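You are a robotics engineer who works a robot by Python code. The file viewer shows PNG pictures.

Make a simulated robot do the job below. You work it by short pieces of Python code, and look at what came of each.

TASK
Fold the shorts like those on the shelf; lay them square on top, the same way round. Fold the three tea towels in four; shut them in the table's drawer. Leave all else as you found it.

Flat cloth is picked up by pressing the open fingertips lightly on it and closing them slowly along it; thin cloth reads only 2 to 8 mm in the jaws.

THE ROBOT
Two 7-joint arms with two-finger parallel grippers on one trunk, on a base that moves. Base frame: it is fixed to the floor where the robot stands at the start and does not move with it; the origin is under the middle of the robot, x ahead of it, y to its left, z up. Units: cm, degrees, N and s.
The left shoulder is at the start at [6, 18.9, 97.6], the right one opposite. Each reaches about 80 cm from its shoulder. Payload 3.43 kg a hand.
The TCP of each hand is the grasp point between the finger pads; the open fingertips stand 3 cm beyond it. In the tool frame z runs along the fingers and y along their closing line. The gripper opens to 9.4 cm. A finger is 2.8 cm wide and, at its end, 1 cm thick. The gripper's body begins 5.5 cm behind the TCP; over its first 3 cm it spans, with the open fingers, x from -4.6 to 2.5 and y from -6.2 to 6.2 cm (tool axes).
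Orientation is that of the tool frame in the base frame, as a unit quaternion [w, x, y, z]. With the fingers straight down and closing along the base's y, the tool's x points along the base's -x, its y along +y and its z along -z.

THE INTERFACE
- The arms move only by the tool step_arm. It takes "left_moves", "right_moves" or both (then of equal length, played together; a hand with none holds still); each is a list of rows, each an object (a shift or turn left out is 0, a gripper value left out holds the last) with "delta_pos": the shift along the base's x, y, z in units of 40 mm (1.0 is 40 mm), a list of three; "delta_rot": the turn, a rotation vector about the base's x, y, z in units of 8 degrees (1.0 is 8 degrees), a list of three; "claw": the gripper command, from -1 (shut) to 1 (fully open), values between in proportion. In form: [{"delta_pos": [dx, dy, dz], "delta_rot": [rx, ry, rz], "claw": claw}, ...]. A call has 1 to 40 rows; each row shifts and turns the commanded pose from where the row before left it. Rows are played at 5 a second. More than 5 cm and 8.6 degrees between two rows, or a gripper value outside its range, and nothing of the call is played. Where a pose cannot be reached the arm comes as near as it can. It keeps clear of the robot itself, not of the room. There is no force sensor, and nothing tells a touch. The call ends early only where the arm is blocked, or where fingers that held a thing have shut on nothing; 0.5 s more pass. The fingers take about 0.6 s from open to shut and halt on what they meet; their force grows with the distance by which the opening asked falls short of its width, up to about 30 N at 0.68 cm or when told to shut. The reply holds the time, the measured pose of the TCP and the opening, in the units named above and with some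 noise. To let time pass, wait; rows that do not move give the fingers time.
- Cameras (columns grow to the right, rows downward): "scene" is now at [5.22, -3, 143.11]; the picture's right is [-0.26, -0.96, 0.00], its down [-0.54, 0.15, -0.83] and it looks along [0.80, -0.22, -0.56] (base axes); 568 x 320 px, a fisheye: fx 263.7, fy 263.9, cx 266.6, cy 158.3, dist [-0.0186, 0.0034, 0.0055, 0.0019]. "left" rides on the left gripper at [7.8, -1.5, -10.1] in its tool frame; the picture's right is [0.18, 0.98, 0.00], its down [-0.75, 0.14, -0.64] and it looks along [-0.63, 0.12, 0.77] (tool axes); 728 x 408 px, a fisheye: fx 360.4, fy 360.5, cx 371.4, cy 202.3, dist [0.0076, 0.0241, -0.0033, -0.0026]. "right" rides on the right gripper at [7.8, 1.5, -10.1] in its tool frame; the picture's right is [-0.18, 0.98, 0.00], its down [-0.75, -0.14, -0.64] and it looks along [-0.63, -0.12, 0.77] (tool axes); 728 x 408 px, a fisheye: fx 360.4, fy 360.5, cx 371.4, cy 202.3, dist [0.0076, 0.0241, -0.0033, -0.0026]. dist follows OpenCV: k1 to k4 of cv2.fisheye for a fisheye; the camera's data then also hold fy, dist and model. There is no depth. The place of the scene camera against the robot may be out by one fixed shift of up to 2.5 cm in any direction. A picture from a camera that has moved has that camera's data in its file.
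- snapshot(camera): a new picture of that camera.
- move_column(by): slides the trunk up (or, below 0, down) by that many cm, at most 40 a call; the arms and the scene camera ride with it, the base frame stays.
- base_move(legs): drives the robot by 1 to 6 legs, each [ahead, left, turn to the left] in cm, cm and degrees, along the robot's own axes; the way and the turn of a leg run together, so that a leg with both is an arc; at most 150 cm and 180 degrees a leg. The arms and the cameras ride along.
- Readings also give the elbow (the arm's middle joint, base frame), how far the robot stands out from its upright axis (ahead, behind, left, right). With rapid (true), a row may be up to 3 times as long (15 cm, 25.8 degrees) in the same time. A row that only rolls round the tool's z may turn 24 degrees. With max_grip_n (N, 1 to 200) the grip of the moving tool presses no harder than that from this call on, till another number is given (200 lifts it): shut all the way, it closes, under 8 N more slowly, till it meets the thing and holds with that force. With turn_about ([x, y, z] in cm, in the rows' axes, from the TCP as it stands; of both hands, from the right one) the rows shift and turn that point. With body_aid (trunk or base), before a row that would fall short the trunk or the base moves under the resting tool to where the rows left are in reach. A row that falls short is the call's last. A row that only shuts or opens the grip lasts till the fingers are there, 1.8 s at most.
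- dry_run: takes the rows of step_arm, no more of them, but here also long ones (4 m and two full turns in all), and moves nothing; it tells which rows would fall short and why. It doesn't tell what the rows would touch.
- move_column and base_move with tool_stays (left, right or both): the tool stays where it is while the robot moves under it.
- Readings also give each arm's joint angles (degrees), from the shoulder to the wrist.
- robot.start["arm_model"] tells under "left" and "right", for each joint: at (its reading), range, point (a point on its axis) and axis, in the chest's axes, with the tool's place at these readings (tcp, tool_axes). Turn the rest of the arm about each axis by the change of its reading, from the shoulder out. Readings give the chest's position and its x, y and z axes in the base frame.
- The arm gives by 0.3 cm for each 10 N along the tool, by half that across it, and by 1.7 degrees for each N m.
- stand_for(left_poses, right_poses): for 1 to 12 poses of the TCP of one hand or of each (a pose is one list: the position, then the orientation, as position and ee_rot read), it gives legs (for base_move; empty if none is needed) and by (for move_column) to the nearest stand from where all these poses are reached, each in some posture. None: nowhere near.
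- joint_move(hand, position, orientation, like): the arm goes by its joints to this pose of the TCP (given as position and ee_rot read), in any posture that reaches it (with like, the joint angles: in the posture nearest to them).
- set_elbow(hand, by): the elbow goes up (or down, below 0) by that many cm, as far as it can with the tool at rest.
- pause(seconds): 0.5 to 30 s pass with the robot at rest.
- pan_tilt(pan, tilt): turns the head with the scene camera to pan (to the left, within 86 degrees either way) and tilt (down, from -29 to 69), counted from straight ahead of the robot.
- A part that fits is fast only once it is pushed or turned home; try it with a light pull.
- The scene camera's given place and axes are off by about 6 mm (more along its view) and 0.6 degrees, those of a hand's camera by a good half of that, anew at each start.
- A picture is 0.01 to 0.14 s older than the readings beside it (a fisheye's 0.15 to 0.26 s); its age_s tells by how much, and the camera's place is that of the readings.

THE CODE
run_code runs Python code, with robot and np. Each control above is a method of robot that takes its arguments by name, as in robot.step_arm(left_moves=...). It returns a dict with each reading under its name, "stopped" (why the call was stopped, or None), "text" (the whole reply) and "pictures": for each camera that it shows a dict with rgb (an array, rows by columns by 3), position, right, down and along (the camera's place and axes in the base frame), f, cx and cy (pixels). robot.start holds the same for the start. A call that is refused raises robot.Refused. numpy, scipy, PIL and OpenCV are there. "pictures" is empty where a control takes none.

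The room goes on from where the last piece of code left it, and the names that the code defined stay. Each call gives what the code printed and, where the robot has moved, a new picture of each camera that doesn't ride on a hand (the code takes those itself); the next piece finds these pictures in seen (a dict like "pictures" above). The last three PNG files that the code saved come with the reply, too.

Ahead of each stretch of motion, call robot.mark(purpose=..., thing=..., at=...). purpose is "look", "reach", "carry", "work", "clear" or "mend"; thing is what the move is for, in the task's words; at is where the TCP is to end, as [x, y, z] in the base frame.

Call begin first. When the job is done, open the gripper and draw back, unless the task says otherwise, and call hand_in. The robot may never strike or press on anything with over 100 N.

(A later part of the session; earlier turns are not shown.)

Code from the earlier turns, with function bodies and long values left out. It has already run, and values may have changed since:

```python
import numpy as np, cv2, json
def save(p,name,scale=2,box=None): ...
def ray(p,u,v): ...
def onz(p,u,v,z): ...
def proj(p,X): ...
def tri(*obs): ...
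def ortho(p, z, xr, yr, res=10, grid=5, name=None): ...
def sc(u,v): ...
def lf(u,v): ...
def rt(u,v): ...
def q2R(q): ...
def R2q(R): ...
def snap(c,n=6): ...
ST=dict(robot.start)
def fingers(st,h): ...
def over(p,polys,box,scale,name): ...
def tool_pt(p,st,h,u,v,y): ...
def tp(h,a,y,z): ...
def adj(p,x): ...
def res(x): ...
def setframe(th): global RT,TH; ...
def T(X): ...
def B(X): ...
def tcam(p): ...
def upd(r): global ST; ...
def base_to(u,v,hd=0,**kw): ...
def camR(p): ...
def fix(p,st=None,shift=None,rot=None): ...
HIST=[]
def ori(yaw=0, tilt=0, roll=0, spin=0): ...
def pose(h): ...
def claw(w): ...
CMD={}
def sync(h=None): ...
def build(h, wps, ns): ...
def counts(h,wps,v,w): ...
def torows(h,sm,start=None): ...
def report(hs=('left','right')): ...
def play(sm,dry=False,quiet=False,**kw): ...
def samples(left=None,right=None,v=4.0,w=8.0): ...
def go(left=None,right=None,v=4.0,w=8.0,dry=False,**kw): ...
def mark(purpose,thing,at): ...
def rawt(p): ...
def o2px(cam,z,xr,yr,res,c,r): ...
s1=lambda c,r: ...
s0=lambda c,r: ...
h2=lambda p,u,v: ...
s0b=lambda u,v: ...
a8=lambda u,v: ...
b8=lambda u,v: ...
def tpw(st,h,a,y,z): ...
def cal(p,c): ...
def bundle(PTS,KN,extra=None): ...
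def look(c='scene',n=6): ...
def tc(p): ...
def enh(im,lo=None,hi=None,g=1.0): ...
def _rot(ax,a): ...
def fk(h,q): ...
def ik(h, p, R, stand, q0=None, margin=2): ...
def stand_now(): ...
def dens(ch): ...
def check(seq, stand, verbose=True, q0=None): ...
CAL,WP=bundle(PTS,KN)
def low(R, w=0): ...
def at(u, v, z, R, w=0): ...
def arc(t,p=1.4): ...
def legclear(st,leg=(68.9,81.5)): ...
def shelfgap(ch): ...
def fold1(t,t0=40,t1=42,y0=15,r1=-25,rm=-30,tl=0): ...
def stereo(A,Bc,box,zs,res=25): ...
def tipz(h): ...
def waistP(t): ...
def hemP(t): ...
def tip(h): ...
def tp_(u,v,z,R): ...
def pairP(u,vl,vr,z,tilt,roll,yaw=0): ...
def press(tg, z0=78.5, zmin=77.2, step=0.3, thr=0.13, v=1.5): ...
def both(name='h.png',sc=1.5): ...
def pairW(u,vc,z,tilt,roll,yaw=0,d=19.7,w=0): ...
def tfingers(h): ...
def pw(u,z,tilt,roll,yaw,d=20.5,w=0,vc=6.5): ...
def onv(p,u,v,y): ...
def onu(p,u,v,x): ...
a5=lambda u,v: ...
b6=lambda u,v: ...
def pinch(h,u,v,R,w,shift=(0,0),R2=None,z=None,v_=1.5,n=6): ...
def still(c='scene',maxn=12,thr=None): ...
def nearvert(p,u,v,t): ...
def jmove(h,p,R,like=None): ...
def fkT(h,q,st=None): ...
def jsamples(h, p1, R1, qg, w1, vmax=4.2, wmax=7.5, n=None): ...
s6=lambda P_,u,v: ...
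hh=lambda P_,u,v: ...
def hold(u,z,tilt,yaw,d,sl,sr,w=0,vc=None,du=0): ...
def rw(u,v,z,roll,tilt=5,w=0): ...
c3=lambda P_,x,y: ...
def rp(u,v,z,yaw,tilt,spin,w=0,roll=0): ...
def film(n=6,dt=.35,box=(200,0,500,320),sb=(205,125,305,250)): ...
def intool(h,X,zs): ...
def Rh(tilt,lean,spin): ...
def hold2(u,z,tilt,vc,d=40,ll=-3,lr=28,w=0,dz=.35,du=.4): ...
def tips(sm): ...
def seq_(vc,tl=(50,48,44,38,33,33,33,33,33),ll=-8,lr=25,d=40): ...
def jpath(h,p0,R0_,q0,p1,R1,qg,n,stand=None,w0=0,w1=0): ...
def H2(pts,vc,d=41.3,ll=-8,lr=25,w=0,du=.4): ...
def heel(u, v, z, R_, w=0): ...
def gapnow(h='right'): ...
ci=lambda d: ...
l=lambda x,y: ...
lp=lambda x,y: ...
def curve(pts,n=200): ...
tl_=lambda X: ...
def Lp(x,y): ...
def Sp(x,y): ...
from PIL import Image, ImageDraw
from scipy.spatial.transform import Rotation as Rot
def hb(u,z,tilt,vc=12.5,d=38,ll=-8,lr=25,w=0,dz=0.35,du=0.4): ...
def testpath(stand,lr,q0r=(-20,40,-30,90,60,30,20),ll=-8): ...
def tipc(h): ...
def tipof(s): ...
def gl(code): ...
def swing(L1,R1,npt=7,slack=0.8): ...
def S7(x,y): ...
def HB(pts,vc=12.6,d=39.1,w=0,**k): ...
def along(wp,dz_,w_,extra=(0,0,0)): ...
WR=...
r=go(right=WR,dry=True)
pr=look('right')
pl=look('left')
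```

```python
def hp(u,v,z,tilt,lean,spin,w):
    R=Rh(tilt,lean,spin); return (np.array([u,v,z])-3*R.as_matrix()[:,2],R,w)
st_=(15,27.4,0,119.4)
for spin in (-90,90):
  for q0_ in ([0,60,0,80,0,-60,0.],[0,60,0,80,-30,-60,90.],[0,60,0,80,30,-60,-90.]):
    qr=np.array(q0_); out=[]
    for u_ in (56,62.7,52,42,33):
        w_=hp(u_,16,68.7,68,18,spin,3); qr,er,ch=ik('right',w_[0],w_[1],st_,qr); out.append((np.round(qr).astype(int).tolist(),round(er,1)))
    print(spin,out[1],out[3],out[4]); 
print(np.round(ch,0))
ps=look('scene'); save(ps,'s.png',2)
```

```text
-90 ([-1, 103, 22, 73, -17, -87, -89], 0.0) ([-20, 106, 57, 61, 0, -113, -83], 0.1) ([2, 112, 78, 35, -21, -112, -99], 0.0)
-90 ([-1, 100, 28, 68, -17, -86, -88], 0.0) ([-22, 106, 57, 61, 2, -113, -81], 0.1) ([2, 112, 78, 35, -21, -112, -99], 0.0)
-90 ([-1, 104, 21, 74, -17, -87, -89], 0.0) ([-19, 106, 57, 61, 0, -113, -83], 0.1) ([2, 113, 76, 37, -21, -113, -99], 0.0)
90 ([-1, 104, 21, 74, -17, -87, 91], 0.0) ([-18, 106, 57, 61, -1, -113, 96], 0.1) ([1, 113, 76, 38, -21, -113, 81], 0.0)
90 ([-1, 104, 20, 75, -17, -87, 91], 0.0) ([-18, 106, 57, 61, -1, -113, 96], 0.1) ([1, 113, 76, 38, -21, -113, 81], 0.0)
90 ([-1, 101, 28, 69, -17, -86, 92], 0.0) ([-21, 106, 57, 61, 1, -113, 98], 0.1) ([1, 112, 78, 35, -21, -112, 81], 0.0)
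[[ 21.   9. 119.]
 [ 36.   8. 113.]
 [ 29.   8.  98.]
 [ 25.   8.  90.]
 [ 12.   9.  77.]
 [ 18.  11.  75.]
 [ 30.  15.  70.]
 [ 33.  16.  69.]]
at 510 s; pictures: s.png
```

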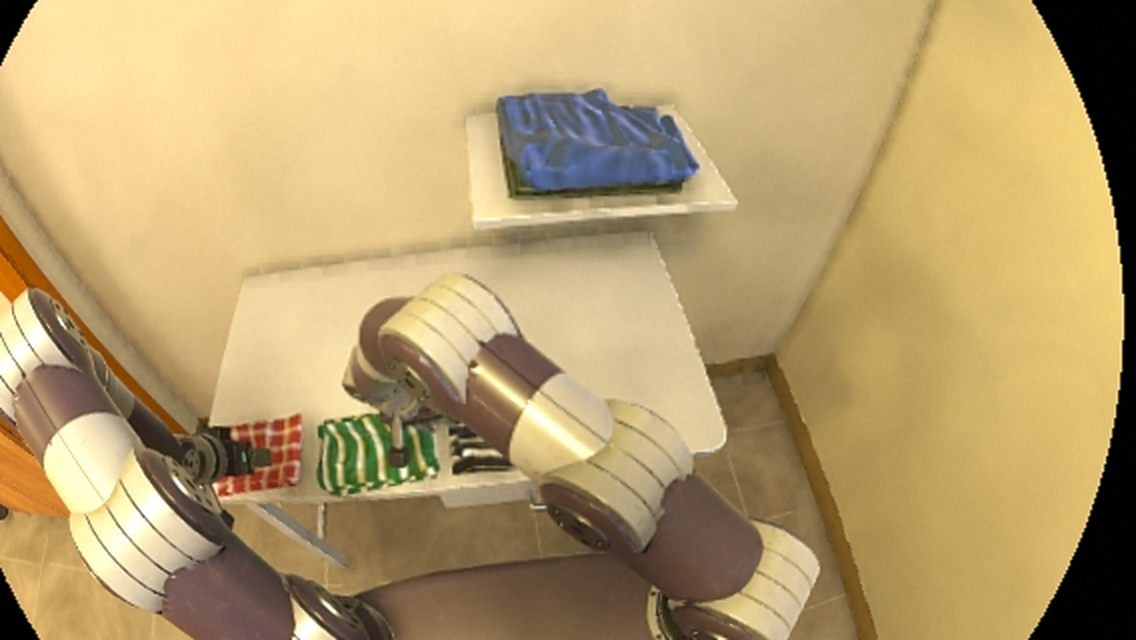

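```python
mark('reach',"handle of the table's drawer",(62.3,16,68.3))
base_to(15,27.4); sync(); report()
pre=hp(56,15.5,73.0,52,15,90,3.0)
qg=ik('right',pre[0],pre[1],stand_now(),np.array([-1,100,20,75,-17,-70,91.]))
print(np.round(qg[0]),qg[1])
tr,RR0=tipc('right')
mid=hp(55,24,82,32,3,45,3.0)
r=go(right=[mid,pre],dry=True)
```

```text
base [15.1 27.5  0. ] -0.3 None
left [50.98 67.33 94.75] off [0. 0. 0.] 0.0 w 5.6 q [44.7, 35.5, 14.6, 124.5, -53.9, -21.8, 10.0]
right [58.98 36.93 89.83] off [0. 0. 0.] 0.0 w 3.04 q [-44.3, 65.7, -2.7, 84.0, -28.4, 39.6, 65.9]
[ -2.  84.  31.  98. -14. -85.  92.] 0.0012445568316465172
dry 14 right hand would fall short: row 7, 8, 9, 10, 11, 12, 13, 14 (row 7: joint 3, 7 at its end (1 is at the shoulder); short by 0.8 cm and 3.0 degrees; another posture of the arm reaches the last pose; with body_aid the robot looks for a place from which the rows are in reach)
at 511 s; pictures: scene
```

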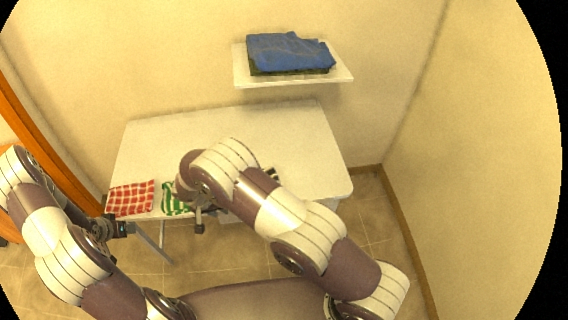

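```python
for spin,q7 in ((90,92),(-90,-88)):
    pre=hp(56,15.5,73.0,52,15,spin,3.0)
    sm=jsamples('right',pre[0],pre[1],np.array([-2,84,31,98,-14,-85,q7],float),3.0)
    print(spin,[np.round(tipof(s_),0).astype(int).tolist() for s_ in sm[::2]])
    r=play({'right':sm},dry=True)
```

```text
right q [ -2.  84.  31.  98. -14. -85.  92.] rows 15
90 [[60, 35, 84], [60, 33, 78], [60, 31, 75], [60, 29, 72], [59, 26, 71], [59, 23, 71], [58, 20, 71], [56, 16, 73]]
dry 15 every row is in reach
right q [ -2.  84.  31.  98. -13. -85. -88.] rows 17
-90 [[60, 36, 85], [60, 34, 80], [60, 33, 76], [60, 31, 74], [60, 28, 72], [59, 25, 71], [58, 22, 71], [57, 19, 72], [56, 16, 73]]
dry 17 every row is in reach
at 511 s; pictures: scene
```

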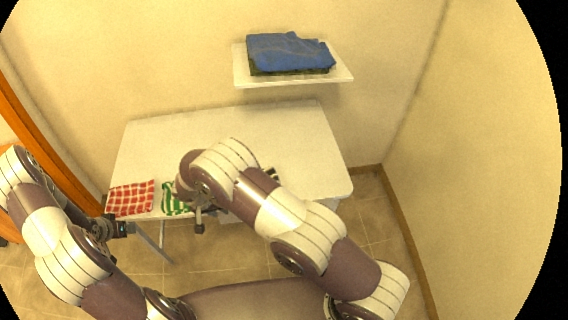

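```python
pre=hp(56,15.5,73.0,52,15,90,3.0)
sm=jsamples('right',pre[0],pre[1],np.array([-2,84,31,98,-14,-85,92],float),3.0)
N_=len(sm); sm=[(s_[0]+np.array([-3.5,0,5.0])*np.sin(np.pi*((i+1)/N_)**0.85),s_[1],s_[2]) for i,s_ in enumerate(sm)]
print([np.round(tipof(s_),0).astype(int).tolist() for s_ in sm[::2]])
r=play({'right':sm},dry=True)
if 'every row is in reach' in r['text']:
    play({'right':sm})
    pr=look('right'); ps=look('scene'); save(pr,'r.png',2); save(ps,'s.png',5,(90,130,370,290))
```

```text
right q [ -2.  84.  31.  98. -14. -85.  92.] rows 15
[[59, 35, 85], [58, 33, 82], [57, 31, 79], [56, 29, 77], [56, 26, 75], [56, 23, 74], [56, 20, 73], [56, 16, 73]]
dry 15 every row is in reach
right [53.66 14.63 74.82] off [-0.06 -0.09  0.04] 0.3 w 3.04 q [-2.3, 55.0, 84.3, 56.0, -14.4, -68.5, 97.0]
at 515 s; pictures: scene, r.png, s.png
```

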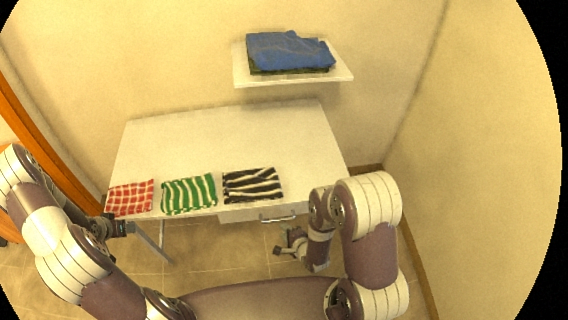

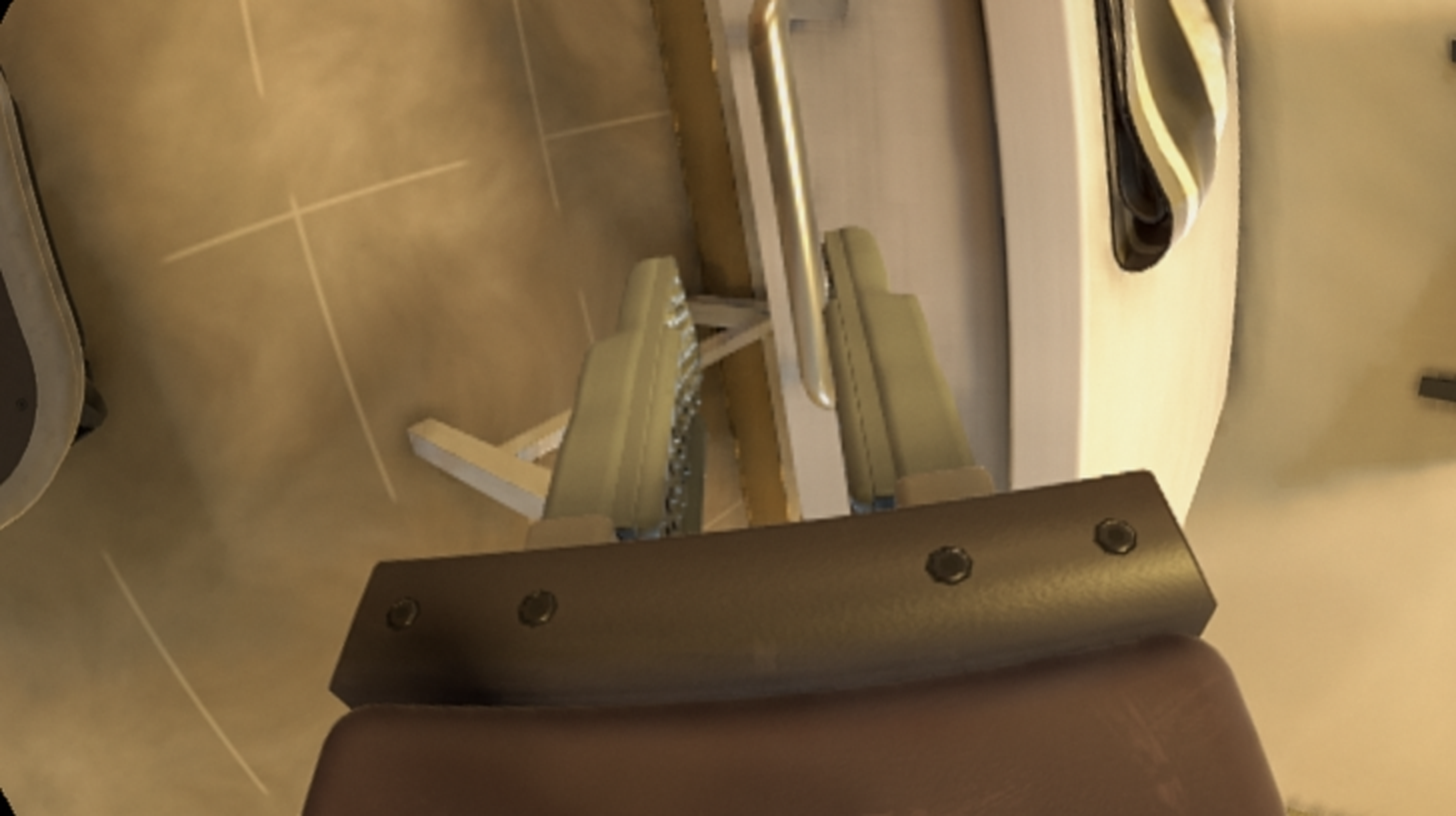

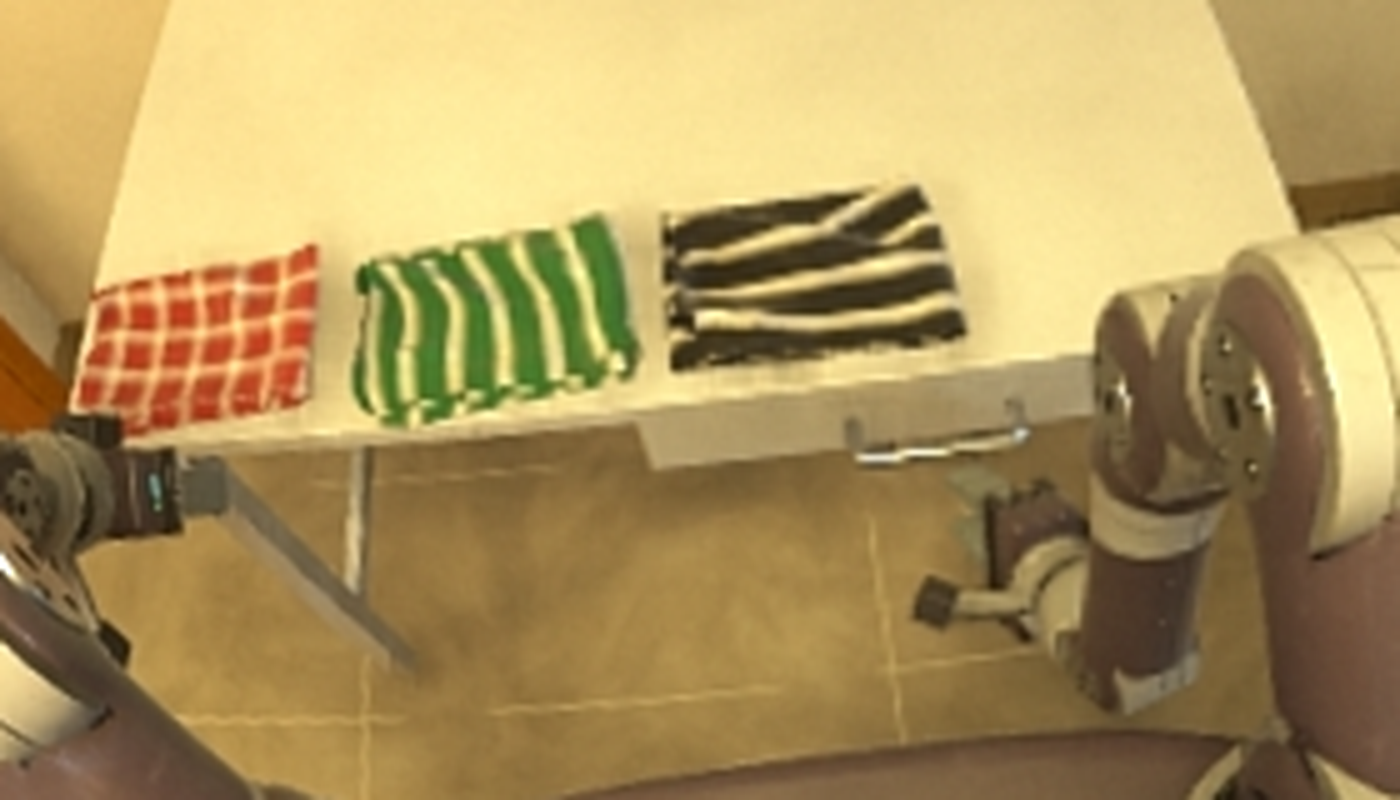

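```python
def S5(x,y): return (ps,90+x/5-0.4,130+y/5-0.4)
old=[(i,e['cam'],e['st']['clock']) for i,e in enumerate(HIST) if 466<e['st']['clock']<470 and e['cam']=='right']; print(old)
pro=tcam(cal(HIST[old[-1][0]],CAL))
print('right bend (right cams)',tri(hh(pr,819,392),hh(pro,349,78)))
print('right bend (+scene)',tri(hh(pr,819,392),S5(1022,432)))
print('left bend (+scene)',tri(hh(pr,765,30),S5(865,460)))
for v_ in (11,16,22):
    y_={11:(816,370),16:(795,225),22:(768,45)}[v_]
    print([np.round(onu(*hh(pr,*y_),u_),2).tolist() for u_ in (61,61.5,62)])
print('post root',np.round(onz(*hh(pro,402,78),69),1),np.round(onz(*hh(pro,402,78),68),1))
print('rim top',[np.round(onz(*hh(pr,1081,300),z_),2) for z_ in (77.6,78.2)],'rim bottom',np.round(onu(*hh(pr,1006,300),63.5),2), 'panel bottom',np.round(onu(*hh(pr,752,230),64.7),2))
```

```text
[(298, 'right', 467.7), (301, 'right', 467.7)]
right bend (right cams) (array([61.62, 10.39, 69.94]), [0.13, 0.13])
right bend (+scene) (array([61.61,  9.79, 69.61]), [0.41, 0.41])
left bend (+scene) (array([60.33, 21.73, 70.96]), [0.28, 0.28])
[[61.0, 11.3, 70.3], [61.5, 11.1, 69.9], [62.0, 10.8, 69.5]]
[[61.0, 15.9, 70.4], [61.5, 15.8, 70.0], [62.0, 15.7, 69.6]]
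[[61.0, 21.1, 70.5], [61.5, 21.1, 70.1], [62.0, 21.2, 69.8]]
post root [65.6 10.3 69. ] [65.9 10.6 68. ]
rim top [array([64.57, 13.03, 77.6 ]), array([62.47, 13.74, 78.2 ])] rim bottom [63.5 13.2 75.7] panel bottom [64.7 14.9 65.4]
at 515 s; pictures: none, as the robot has not moved
```

```python
G=lambda u,w: hp(u,16.3,68.95,52,15,90,w)
go(right=[hp(60.0,15.6,71.1,52,15,90,2.7)+(3.0,),G(62.8,2.6)+(1.5,)])
pr=look('right',3); save(pr,'a.png',1.5)
go(right=[(None,None,0,None,1)])
print(ST['right_gripper_width'])
if 0.5<ST['right_gripper_width']<1.6:
    mark('work',"table's drawer",(36,16.3,69))
    r=go(right=[G(54,0)],v=1.5)
    pr=look('right',3); ps=look('scene',3); save(pr,'r.png',1.5); save(ps,'s.png',5,(90,130,370,290))
```

```text
right [60.48 15.4  70.76] off [-0.04 -0.12  0.03] 0.3 w 2.73 q [-3.5, 69.8, 70.9, 43.4, -14.6, -57.8, 100.2]
right [60.51 15.47 70.86] off [-0.01 -0.06  0.13] 0.3 w 1.15 q [-3.7, 69.6, 70.9, 43.6, -14.4, -57.7, 100.0]
1.15
right [52.17 15.66 70.79] off [0.45 0.14 0.06] 0.6 w 1.19 q [-6.1, 68.1, 80.6, 48.2, -10.9, -70.8, 97.2]
at 519 s; pictures: scene, a.png, r.png, s.png
```

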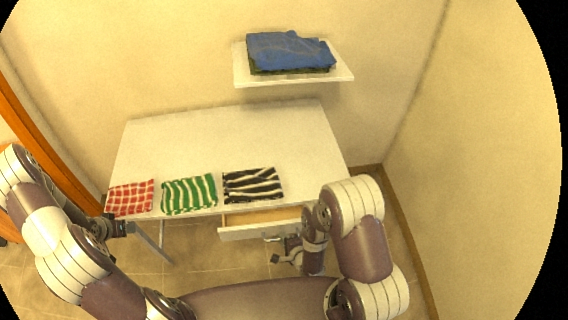

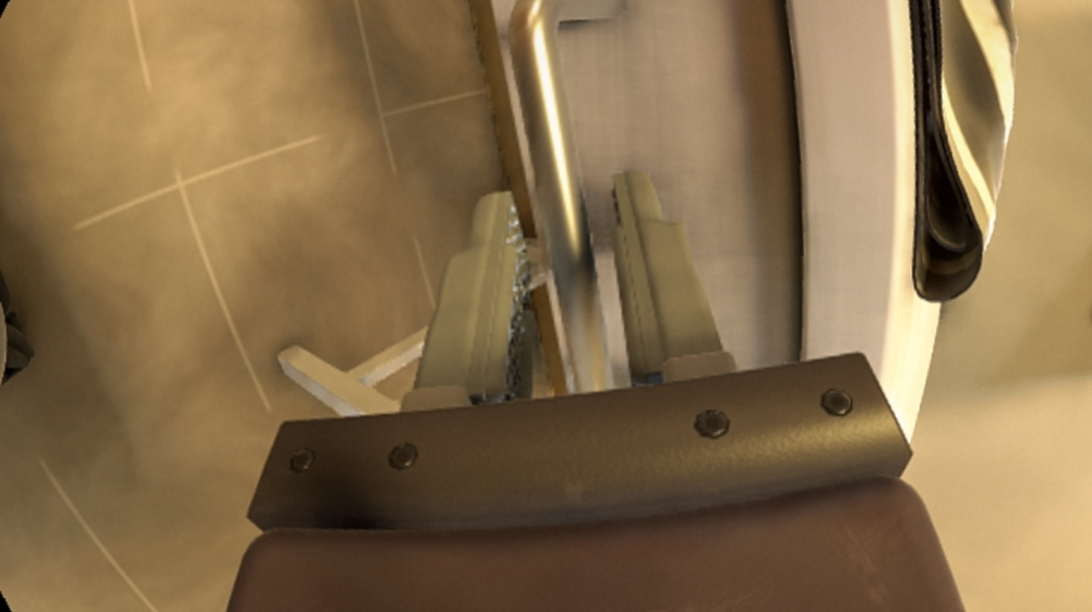

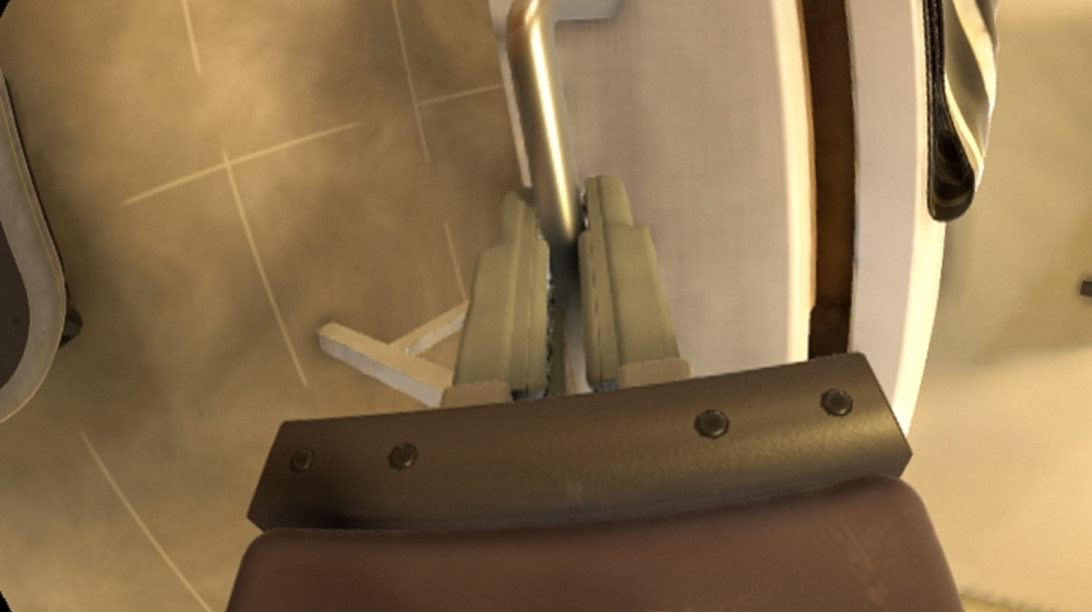

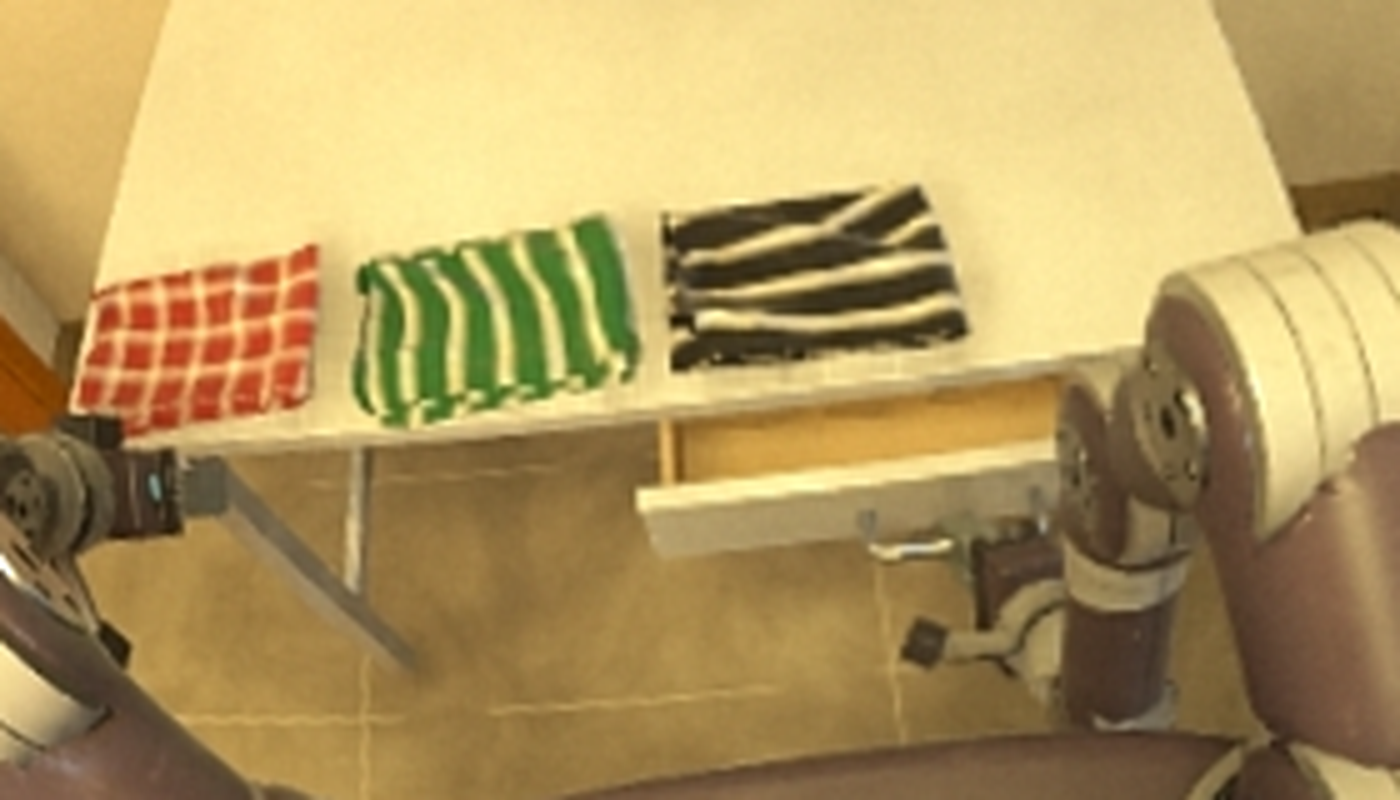

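```python
G2=lambda u,w,t=52: hp(u,16.4,68.7,t,15,90,w)
r=go(right=[G2(38.5,0)],v=1.6,dry=True)
if 'every row is in reach' in r['text']:
    r=go(right=[G2(38.5,0)],v=1.6); print(r['stopped'])
    pr=look('right',3); ps=look('scene'); save(pr,'r.png',1.5); save(ps,'s.png',5,(130,140,410,320))
```

```text
dry 10 right hand would fall short: row 9, 10 (row 9: the arm would meet the robot's body; short by 1.5 cm and 0.0 degrees; another posture of the arm reaches the last pose; with body_aid the robot looks for a place from which the rows are in reach)
at 519 s; pictures: scene
```

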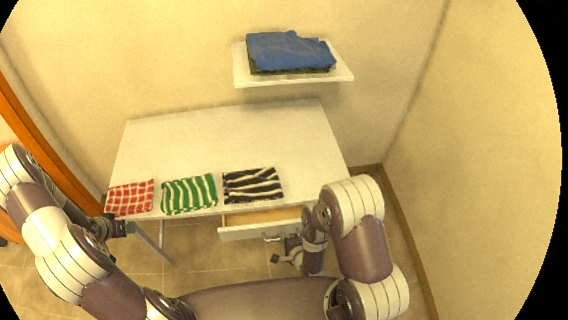

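```python
def hbar(u,tilt,lean,w=0,dep=1.55,v=15.95,z=69.7):
    R=Rh(tilt,lean,90); return (np.array([u,v,z])+(dep-3)*R.as_matrix()[:,2],R,w)
print(np.round(hbar(52.8,52,15)[0],2),np.round(CMD['right'][0],2))
for tl_,ln_ in ((52,30),(42,28),(35,15),(30,25)):
    print(tl_,ln_); r=go(right=[hbar(44,tl_,ln_),hbar(31,tl_,ln_)],v=1.6,dry=True)
```

```text
[51.7  15.57 70.56] [51.72 15.52 70.73]
52 30
dry 15 right hand would fall short: row 14, 15 (row 14: joint 1 at its end (1 is at the shoulder); short by 0.4 cm and 0.0 degrees; no clear posture reaches the last pose from here; it does with the base 0.0 cm ahead and 10.0 to the left; it does with the tool turned by [-3.0, 14.0, 5.0] degrees about the base axes; with body_aid the robot looks for a place from which the rows are in reach)
42 28
dry 15 every row is in reach
35 15
dry 15 right hand would fall short: row 13, 14, 15 (row 13: the arm would meet the robot's body; short by 1.4 cm and 0.0 degrees; another posture of the arm reaches the last pose; with body_aid the robot looks for a place from which the rows are in reach)
30 25
dry 15 every row is in reach
at 519 s; pictures: scene
```

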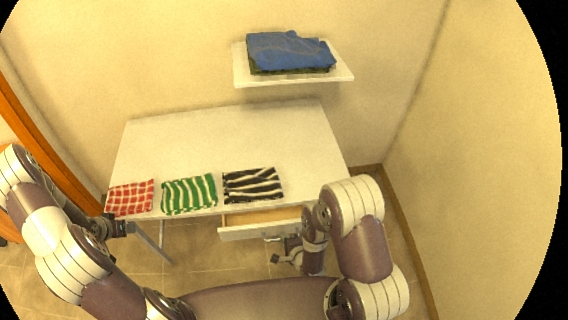

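```python
WR=[hbar(45,39,25),hbar(37.5,39,25)]
r=go(right=WR,v=1.6,dry=True)
if 'every row is in reach' in r['text']:
    r=go(right=WR,v=1.6); print(r['stopped'])
    pr=look('right',3); ps=look('scene'); save(pr,'r.png',1.5); save(ps,'s.png',5,(130,140,410,320))
```

```text
dry 10 every row is in reach
right [36.82 15.29 70.81] off [ 0.15 -0.05  0.09] 0.4 w 1.19 q [26.7, 70.5, 84.8, 62.7, -42.9, -69.4, 80.9]
None
at 521 s; pictures: scene, r.png, s.png
```

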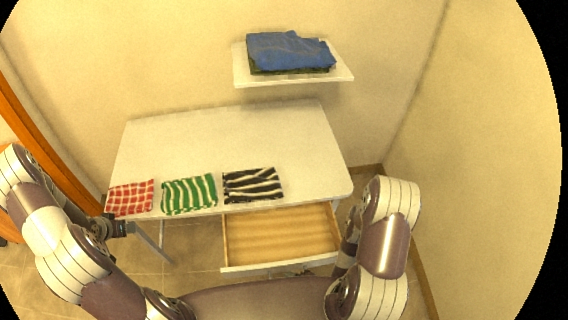

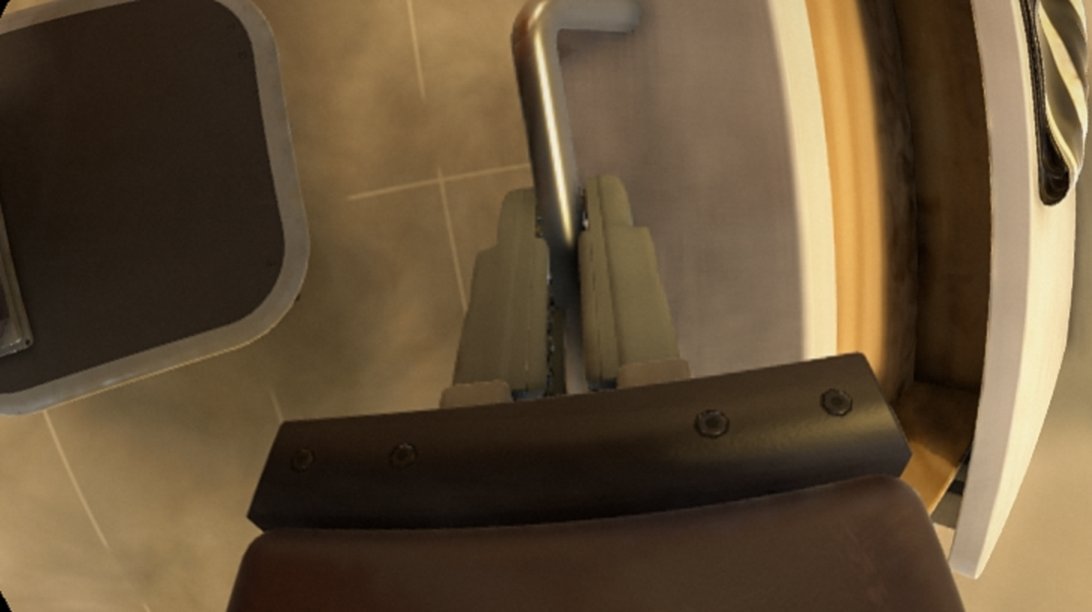

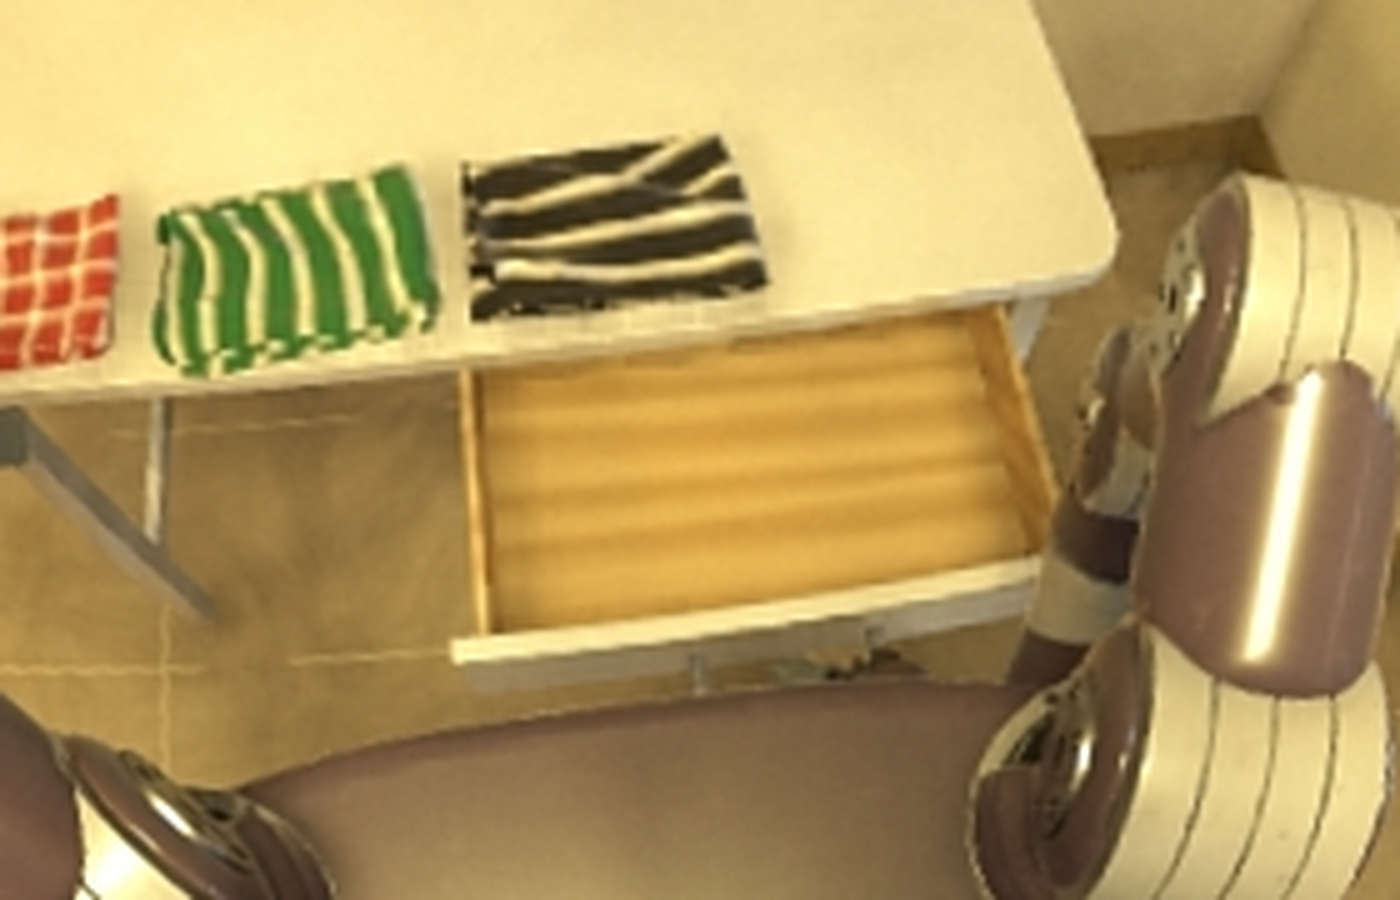

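```python
pr=look('right')
def S5(x,y): return (ps,130+x/5-0.4,140+y/5-0.4)
def R15(x,y): return (pr,x/1.5-0.17,y/1.5-0.17)
for z_ in (73,74): 
    print('left wall top inner',np.round(onz(*S5(473,375),z_),1),np.round(onz(*S5(490,630),z_),1),'right wall top inner',np.round(onz(*S5(993,312),z_),1),np.round(onz(*S5(1052,500),z_),1))
print('panel top',[np.round(onz(*S5(*q_),74.8),1).tolist() for q_ in [(453,643),(455,662),(1035,558),(1037,577)]])
for z_ in (65,66,67,68):
    print(z_,'floor L',np.round(onz(*S5(484,420),z_),1),'floor R',np.round(onz(*S5(985,390),z_),1),np.round(onz(*S5(1030,540),z_),1),'back corner',np.round(onz(*R15(914,380),z_),1),np.round(onz(*R15(916,200),z_),1))
im=np.clip((pr['rgb'][:, 480:728].astype(float)/255)**0.5*255,0,255).astype(np.uint8)
Image.fromarray(im).resize((248*3,408*3),Image.LANCZOS).save('r.png')
ortho(ps,67,(30,90),(-20,65),14,5,'o.png')
```

```text
left wall top inner [64.2 36.2 73. ] [43.9 36.6 73. ] right wall top inner [63.5 -4.6 73. ] [47.1 -4.9 73. ]
left wall top inner [63.7 36.1 74. ] [43.6 36.5 74. ] right wall top inner [63.  -4.2 74. ] [46.8 -4.5 74. ]
panel top [[42.7, 39.0, 74.8], [41.3, 39.0, 74.8], [42.5, -1.8, 74.8], [41.0, -1.6, 74.8]]
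65 floor L [64.1 36.5 65. ] floor R [60.4 -4.7 65. ] [46.7 -5.  65. ] back corner [79.9 -5.4 65. ] [79.5 12.2 65. ]
66 floor L [63.6 36.4 66. ] floor R [60.  -4.4 66. ] [46.4 -4.7 66. ] back corner [76.8 -4.  66. ] [76.5 12.6 66. ]
67 floor L [63.1 36.3 67. ] floor R [59.5 -4.1 67. ] [46.1 -4.3 67. ] back corner [73.7 -2.6 67. ] [73.4 12.9 67. ]
68 floor L [62.6 36.2 68. ] floor R [59.1 -3.7 68. ] [45.9 -4.  68. ] back corner [70.7 -1.1 68. ] [70.4 13.3 68. ]
at 521 s; pictures: r.png, o.png
```

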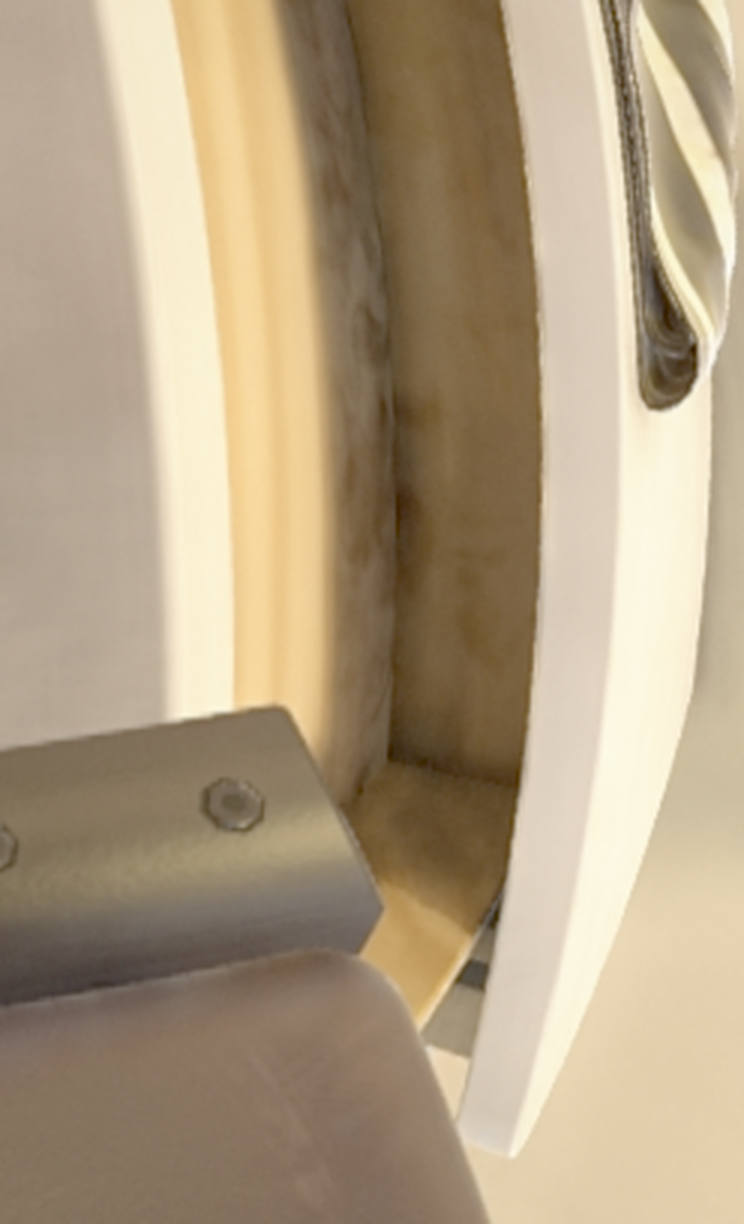

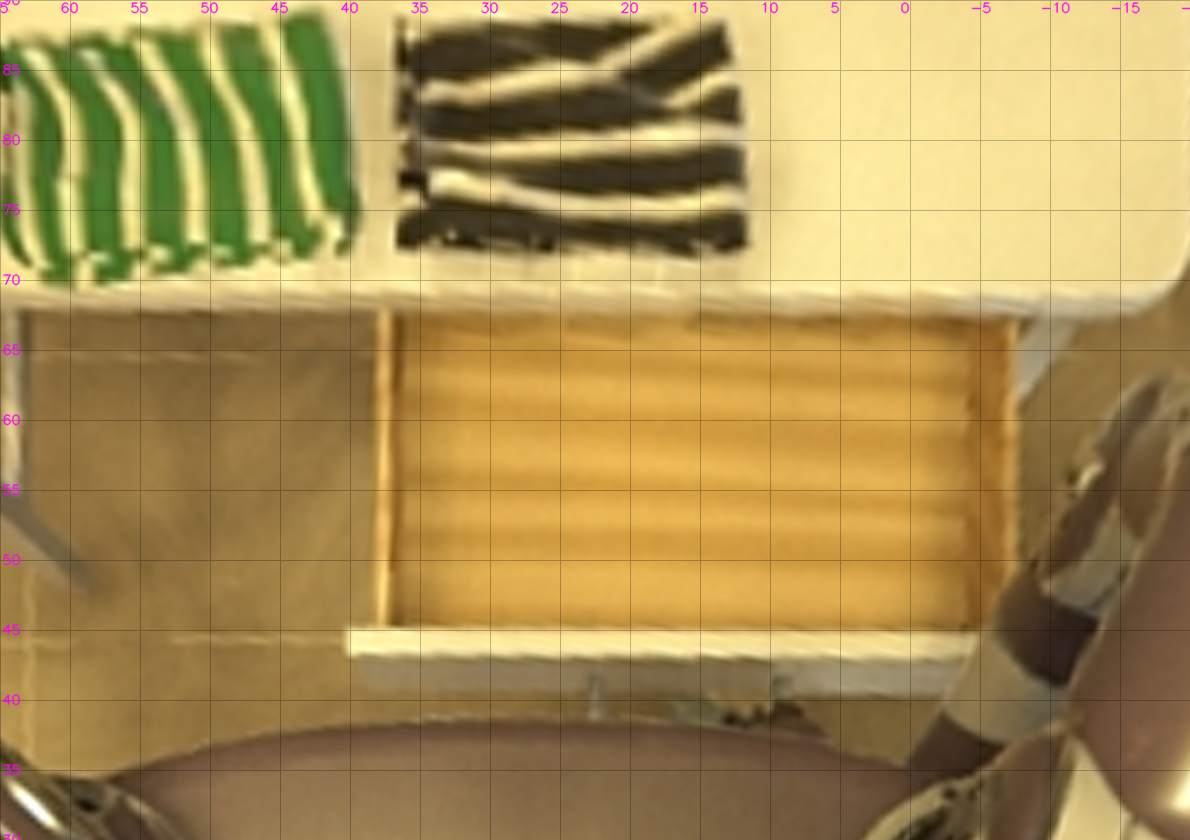

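```python
r=go(right=[hbar(34.5,39,25)],v=1.0); print(r['stopped'])
off=pose('right')[0]-CMD['right'][0]
if off[0]<0.7:
    r=go(right=[hbar(32.0,39,25)],v=0.9); print(r['stopped'])
pr=look('right',3); ps=look('scene'); save(pr,'r.png',1.5); ortho(ps,67,(30,90),(-20,65),14,5,'o.png')
```

```text
right [33.74 15.15 70.73] off [ 0.06 -0.19  0.01] 0.4 w 1.19 q [62.4, 75.4, 81.6, 66.2, -60.3, -53.6, 60.3]
None
right [31.12 15.27 70.64] off [-0.05 -0.07 -0.08] 0.5 w 1.19 q [126.1, 77.5, 77.6, 69.2, -88.3, -11.8, 37.7]
None
at 523 s; pictures: scene, r.png, o.png
```

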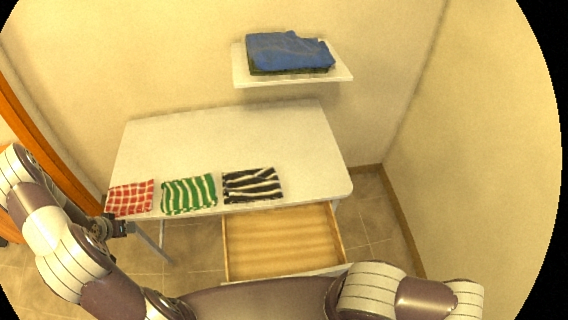

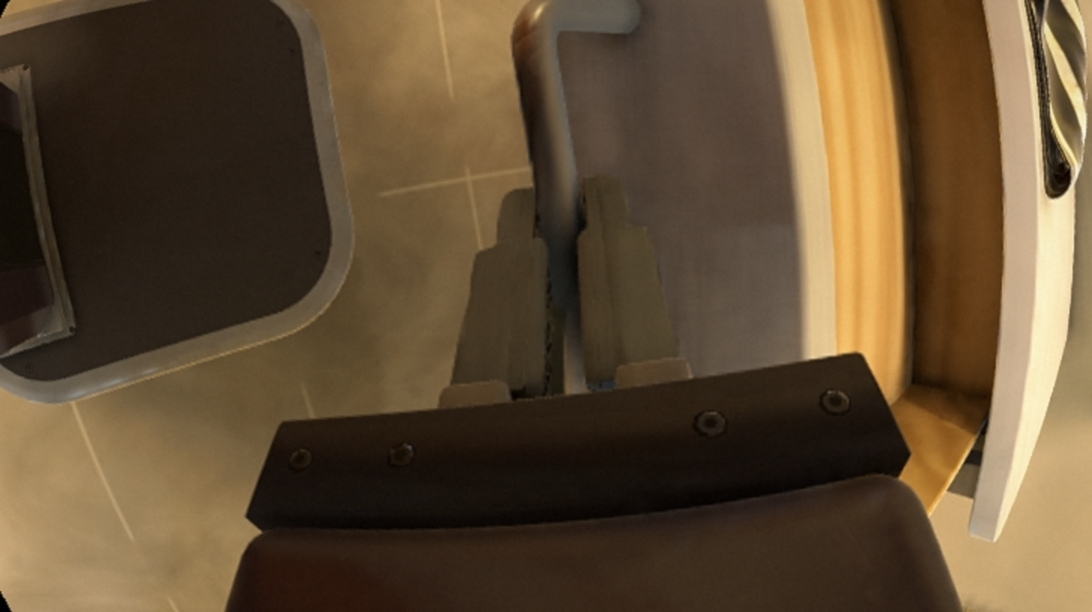

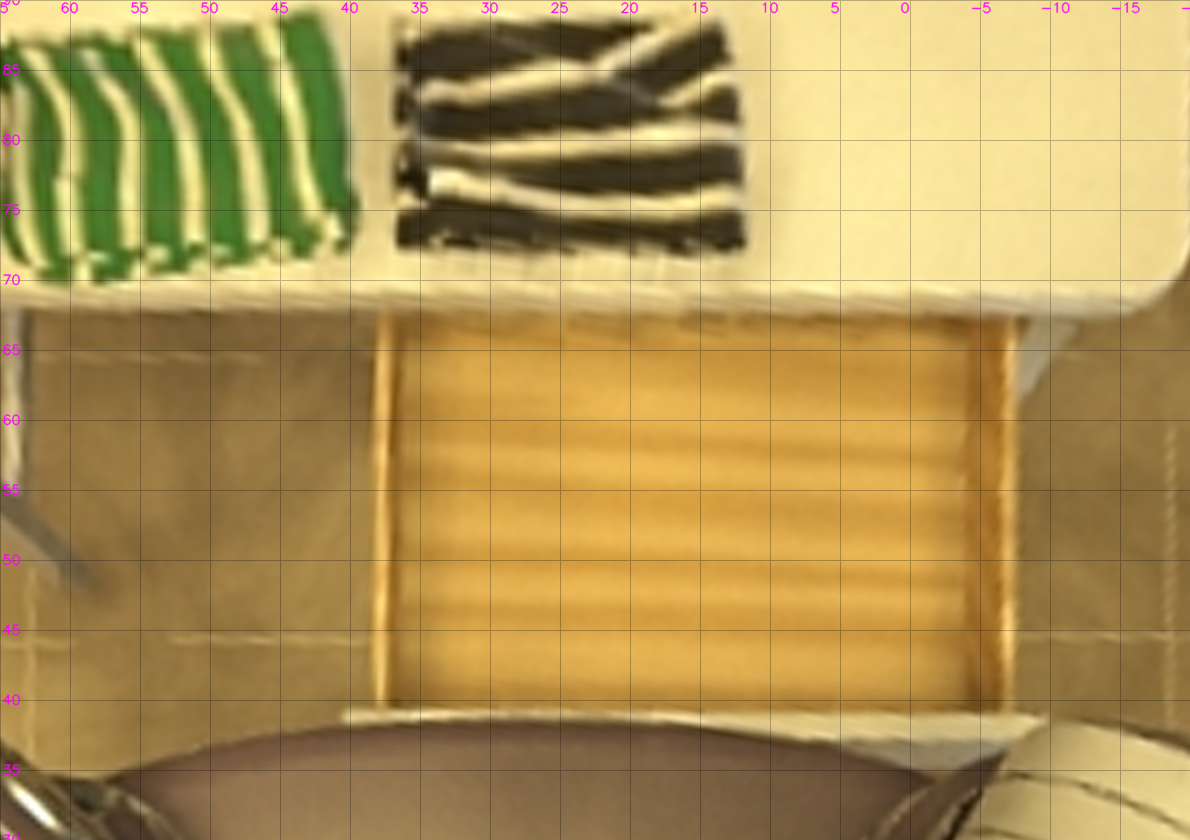

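```python
def cp(u,v,z,yaw,roll,t=5,w=0):
    R=Rot.from_euler('z',yaw,degrees=True)*ori(0,t,roll); return (np.array([u,v,z])-3*R.as_matrix()[:,2],R,w)
print(np.round(cp(60,3,80,-90,25)[1].as_matrix(),2))
def route(u0,v0,vs,t=5):
    return [cp(u0,v0,79,0,2,t),cp(u0,v0+1,91,0,10,t),cp(u0-2,v0,101,-20,18,t),cp(64,(v0+3*vs)/4,100,-70,24,t),cp(60.5,vs,93,-90,25,t),cp(60.5,vs,87,-90,25,t),cp(52,vs,78.5,-90,25,t),cp(43.5,vs,71,-90,22,t)]
for h_,u0,v0,vs,t_,q0_ in [('right',73.5,16,3.3,5,[0,50,0,90,0,30,0]),('right',72.5,41,15.5,12,[-30,60,0,60,0,30,40]),('left',72.5,41,15.5,5,[0,50,0,90,0,30,0]),('left',72,66.5,27.5,8,[20,50,0,90,0,30,-20])]:
    q_=np.array(q0_,float); print(h_,v0)
    for w_ in route(u0,v0,vs,t_):
        q_,er,ch=ik(h_,w_[0],w_[1],stand_now(),q_); print('   ',np.round(q_).astype(int),round(er,1),round(shelfgap(ch)),np.round(ch[4]))
```

```text
[[ 0.04  0.91  0.42]
 [ 1.    0.   -0.09]
 [-0.08  0.42 -0.9 ]]
right 16
    [-8 80 -1 64  3 32  5] 0.0 20 [ 71.  15. 102.]
    [-5 63 -2 76 15 38 -6] 0.0 18 [ 71.  13. 114.]
    [-2 45 -2 92 25 36  3] 0.0 20 [ 67.  10. 123.]
    [  6  19  22 112  61   6   5] 0.0 28 [ 54.   5. 121.]
    [ 6 -3 73 85 79 -2  6] 0.0 34 [ 51.   5. 114.]
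    [ 6 -1 93 64 77 -2  8] 0.0 36 [ 51.   5. 108.]
    [  9  14  93  73   3 -26  79] 0.0 47 [ 42.   5. 100.]
    [ 13  36  93  70   0 -41  78] 0.0 49 [35.  5. 93.]
right 41
    [-34  98  -6  30  -7  48  38] 0.0 27 [ 68.  40. 102.]
    [-32  70   1  54   3  39  31] 0.0 24 [ 68.  38. 114.]
    [-33  49   5  73   2  32  53] 0.0 25 [ 63.  36. 123.]
    [-24  13  39  95 -55  17 148] 0.0 28 [ 54.  23. 121.]
    [-22  -3  81  72 -61  23 170] 0.0 34 [ 51.  20. 114.]
    [-21   3  93  54 -61  22 170] 0.5 36 [ 51.  20. 108.]
    [-24  16  93  54 -57  19 170] 4.7 43 [ 48.  21. 101.]
    [-30  34  93  46 -50  17 170] 7.0 47 [44. 22. 94.]
left 41
    [-7 77  0 68 -5 30 11] 0.0 25 [ 70.  40. 102.]
    [-10  62  -1  78 -17  40  22] 0.0 22 [ 70.  38. 114.]
    [-14  45  -2  91 -26  42  13] 0.0 24 [ 66.  35. 123.]
    [-38  40   2 102 -44  25   5] 0.0 28 [ 54.  21. 121.]
    [-44  43  13  97 -70  14  20] 0.0 34 [ 51.  18. 114.]
    [-44  47  25  86 -87  13  37] 0.0 36 [ 51.  18. 108.]
    [ -54   42   57   67 -108   18   68] 0.0 48 [ 42.  18. 100.]
    [ -64   50   67   55 -110   19   83] 0.0 56 [35. 18. 93.]
left 66.5
    [ 22  81  -2  62   2  30 -24] 0.0 44 [ 69.  66. 102.]
    [ 20  63  -2  76 -12  33 -11] 0.0 42 [ 69.  63. 114.]
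    [ 19  44  -1  93 -19  28 -24] 0.0 43 [ 64.  61. 123.]
    [-16  15  31 105 -54   9  -4] 0.0 30 [ 54.  37. 121.]
    [-28   7  66  80 -71   4   6] 0.0 34 [ 51.  31. 114.]
    [-28   9  84  60 -75   4  10] 0.0 36 [ 51.  31. 108.]
    [ -36   17   93   60 -153   17   97] 0.0 48 [ 42.  31. 100.]
    [ -48   35   93   57 -156   28  114] 0.0 54 [35. 31. 93.]
at 523 s; pictures: none, as the robot has not moved
```

```python
mark('clear',"handle of the table's drawer",(34,13,82))
c_=hbar(32.0,39,25)
WR=[(c_[0],c_[1],2.6,1.0,2),along(c_,-3.0,2.6,(0.6,0,0.6))+(1.6,2),along(c_,-3.0,3.5,(2.2,-1,9))+(3.0,3)]
r=go(right=WR,dry=True)
if 'every row is in reach' in r['text']:
    go(right=WR)
    Rs=ori(0,5,2)
    pre=(at(73.7,14.6,86,Rs,6.4),Rs,6.4)
    sm=jsamples('right',pre[0],pre[1],np.array([-8,72,-1,68,3,32,5.]),6.4)
    print([np.round(tipof(s_),0).astype(int).tolist() for s_ in sm[::2]])
    r=play({'right':sm},dry=True)
```

```text
dry 7 every row is in reach
right [31.65 13.02 81.78] off [-0.01 -0.05 -0.05] 0.2 w 3.46 q [102.7, 45.2, 84.4, 95.9, -74.7, -28.5, 41.4]
right q [-6. 69. -1. 71.  3. 36.  4.] rows 22
[[31, 12, 78], [28, 7, 74], [28, 0, 72], [31, -8, 71], [37, -13, 71], [45, -14, 73], [53, -13, 75], [60, -9, 77], [66, -3, 80], [70, 3, 82], [73, 11, 85]]
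dry 22 every row is in reach
at 526 s; pictures: scene
```

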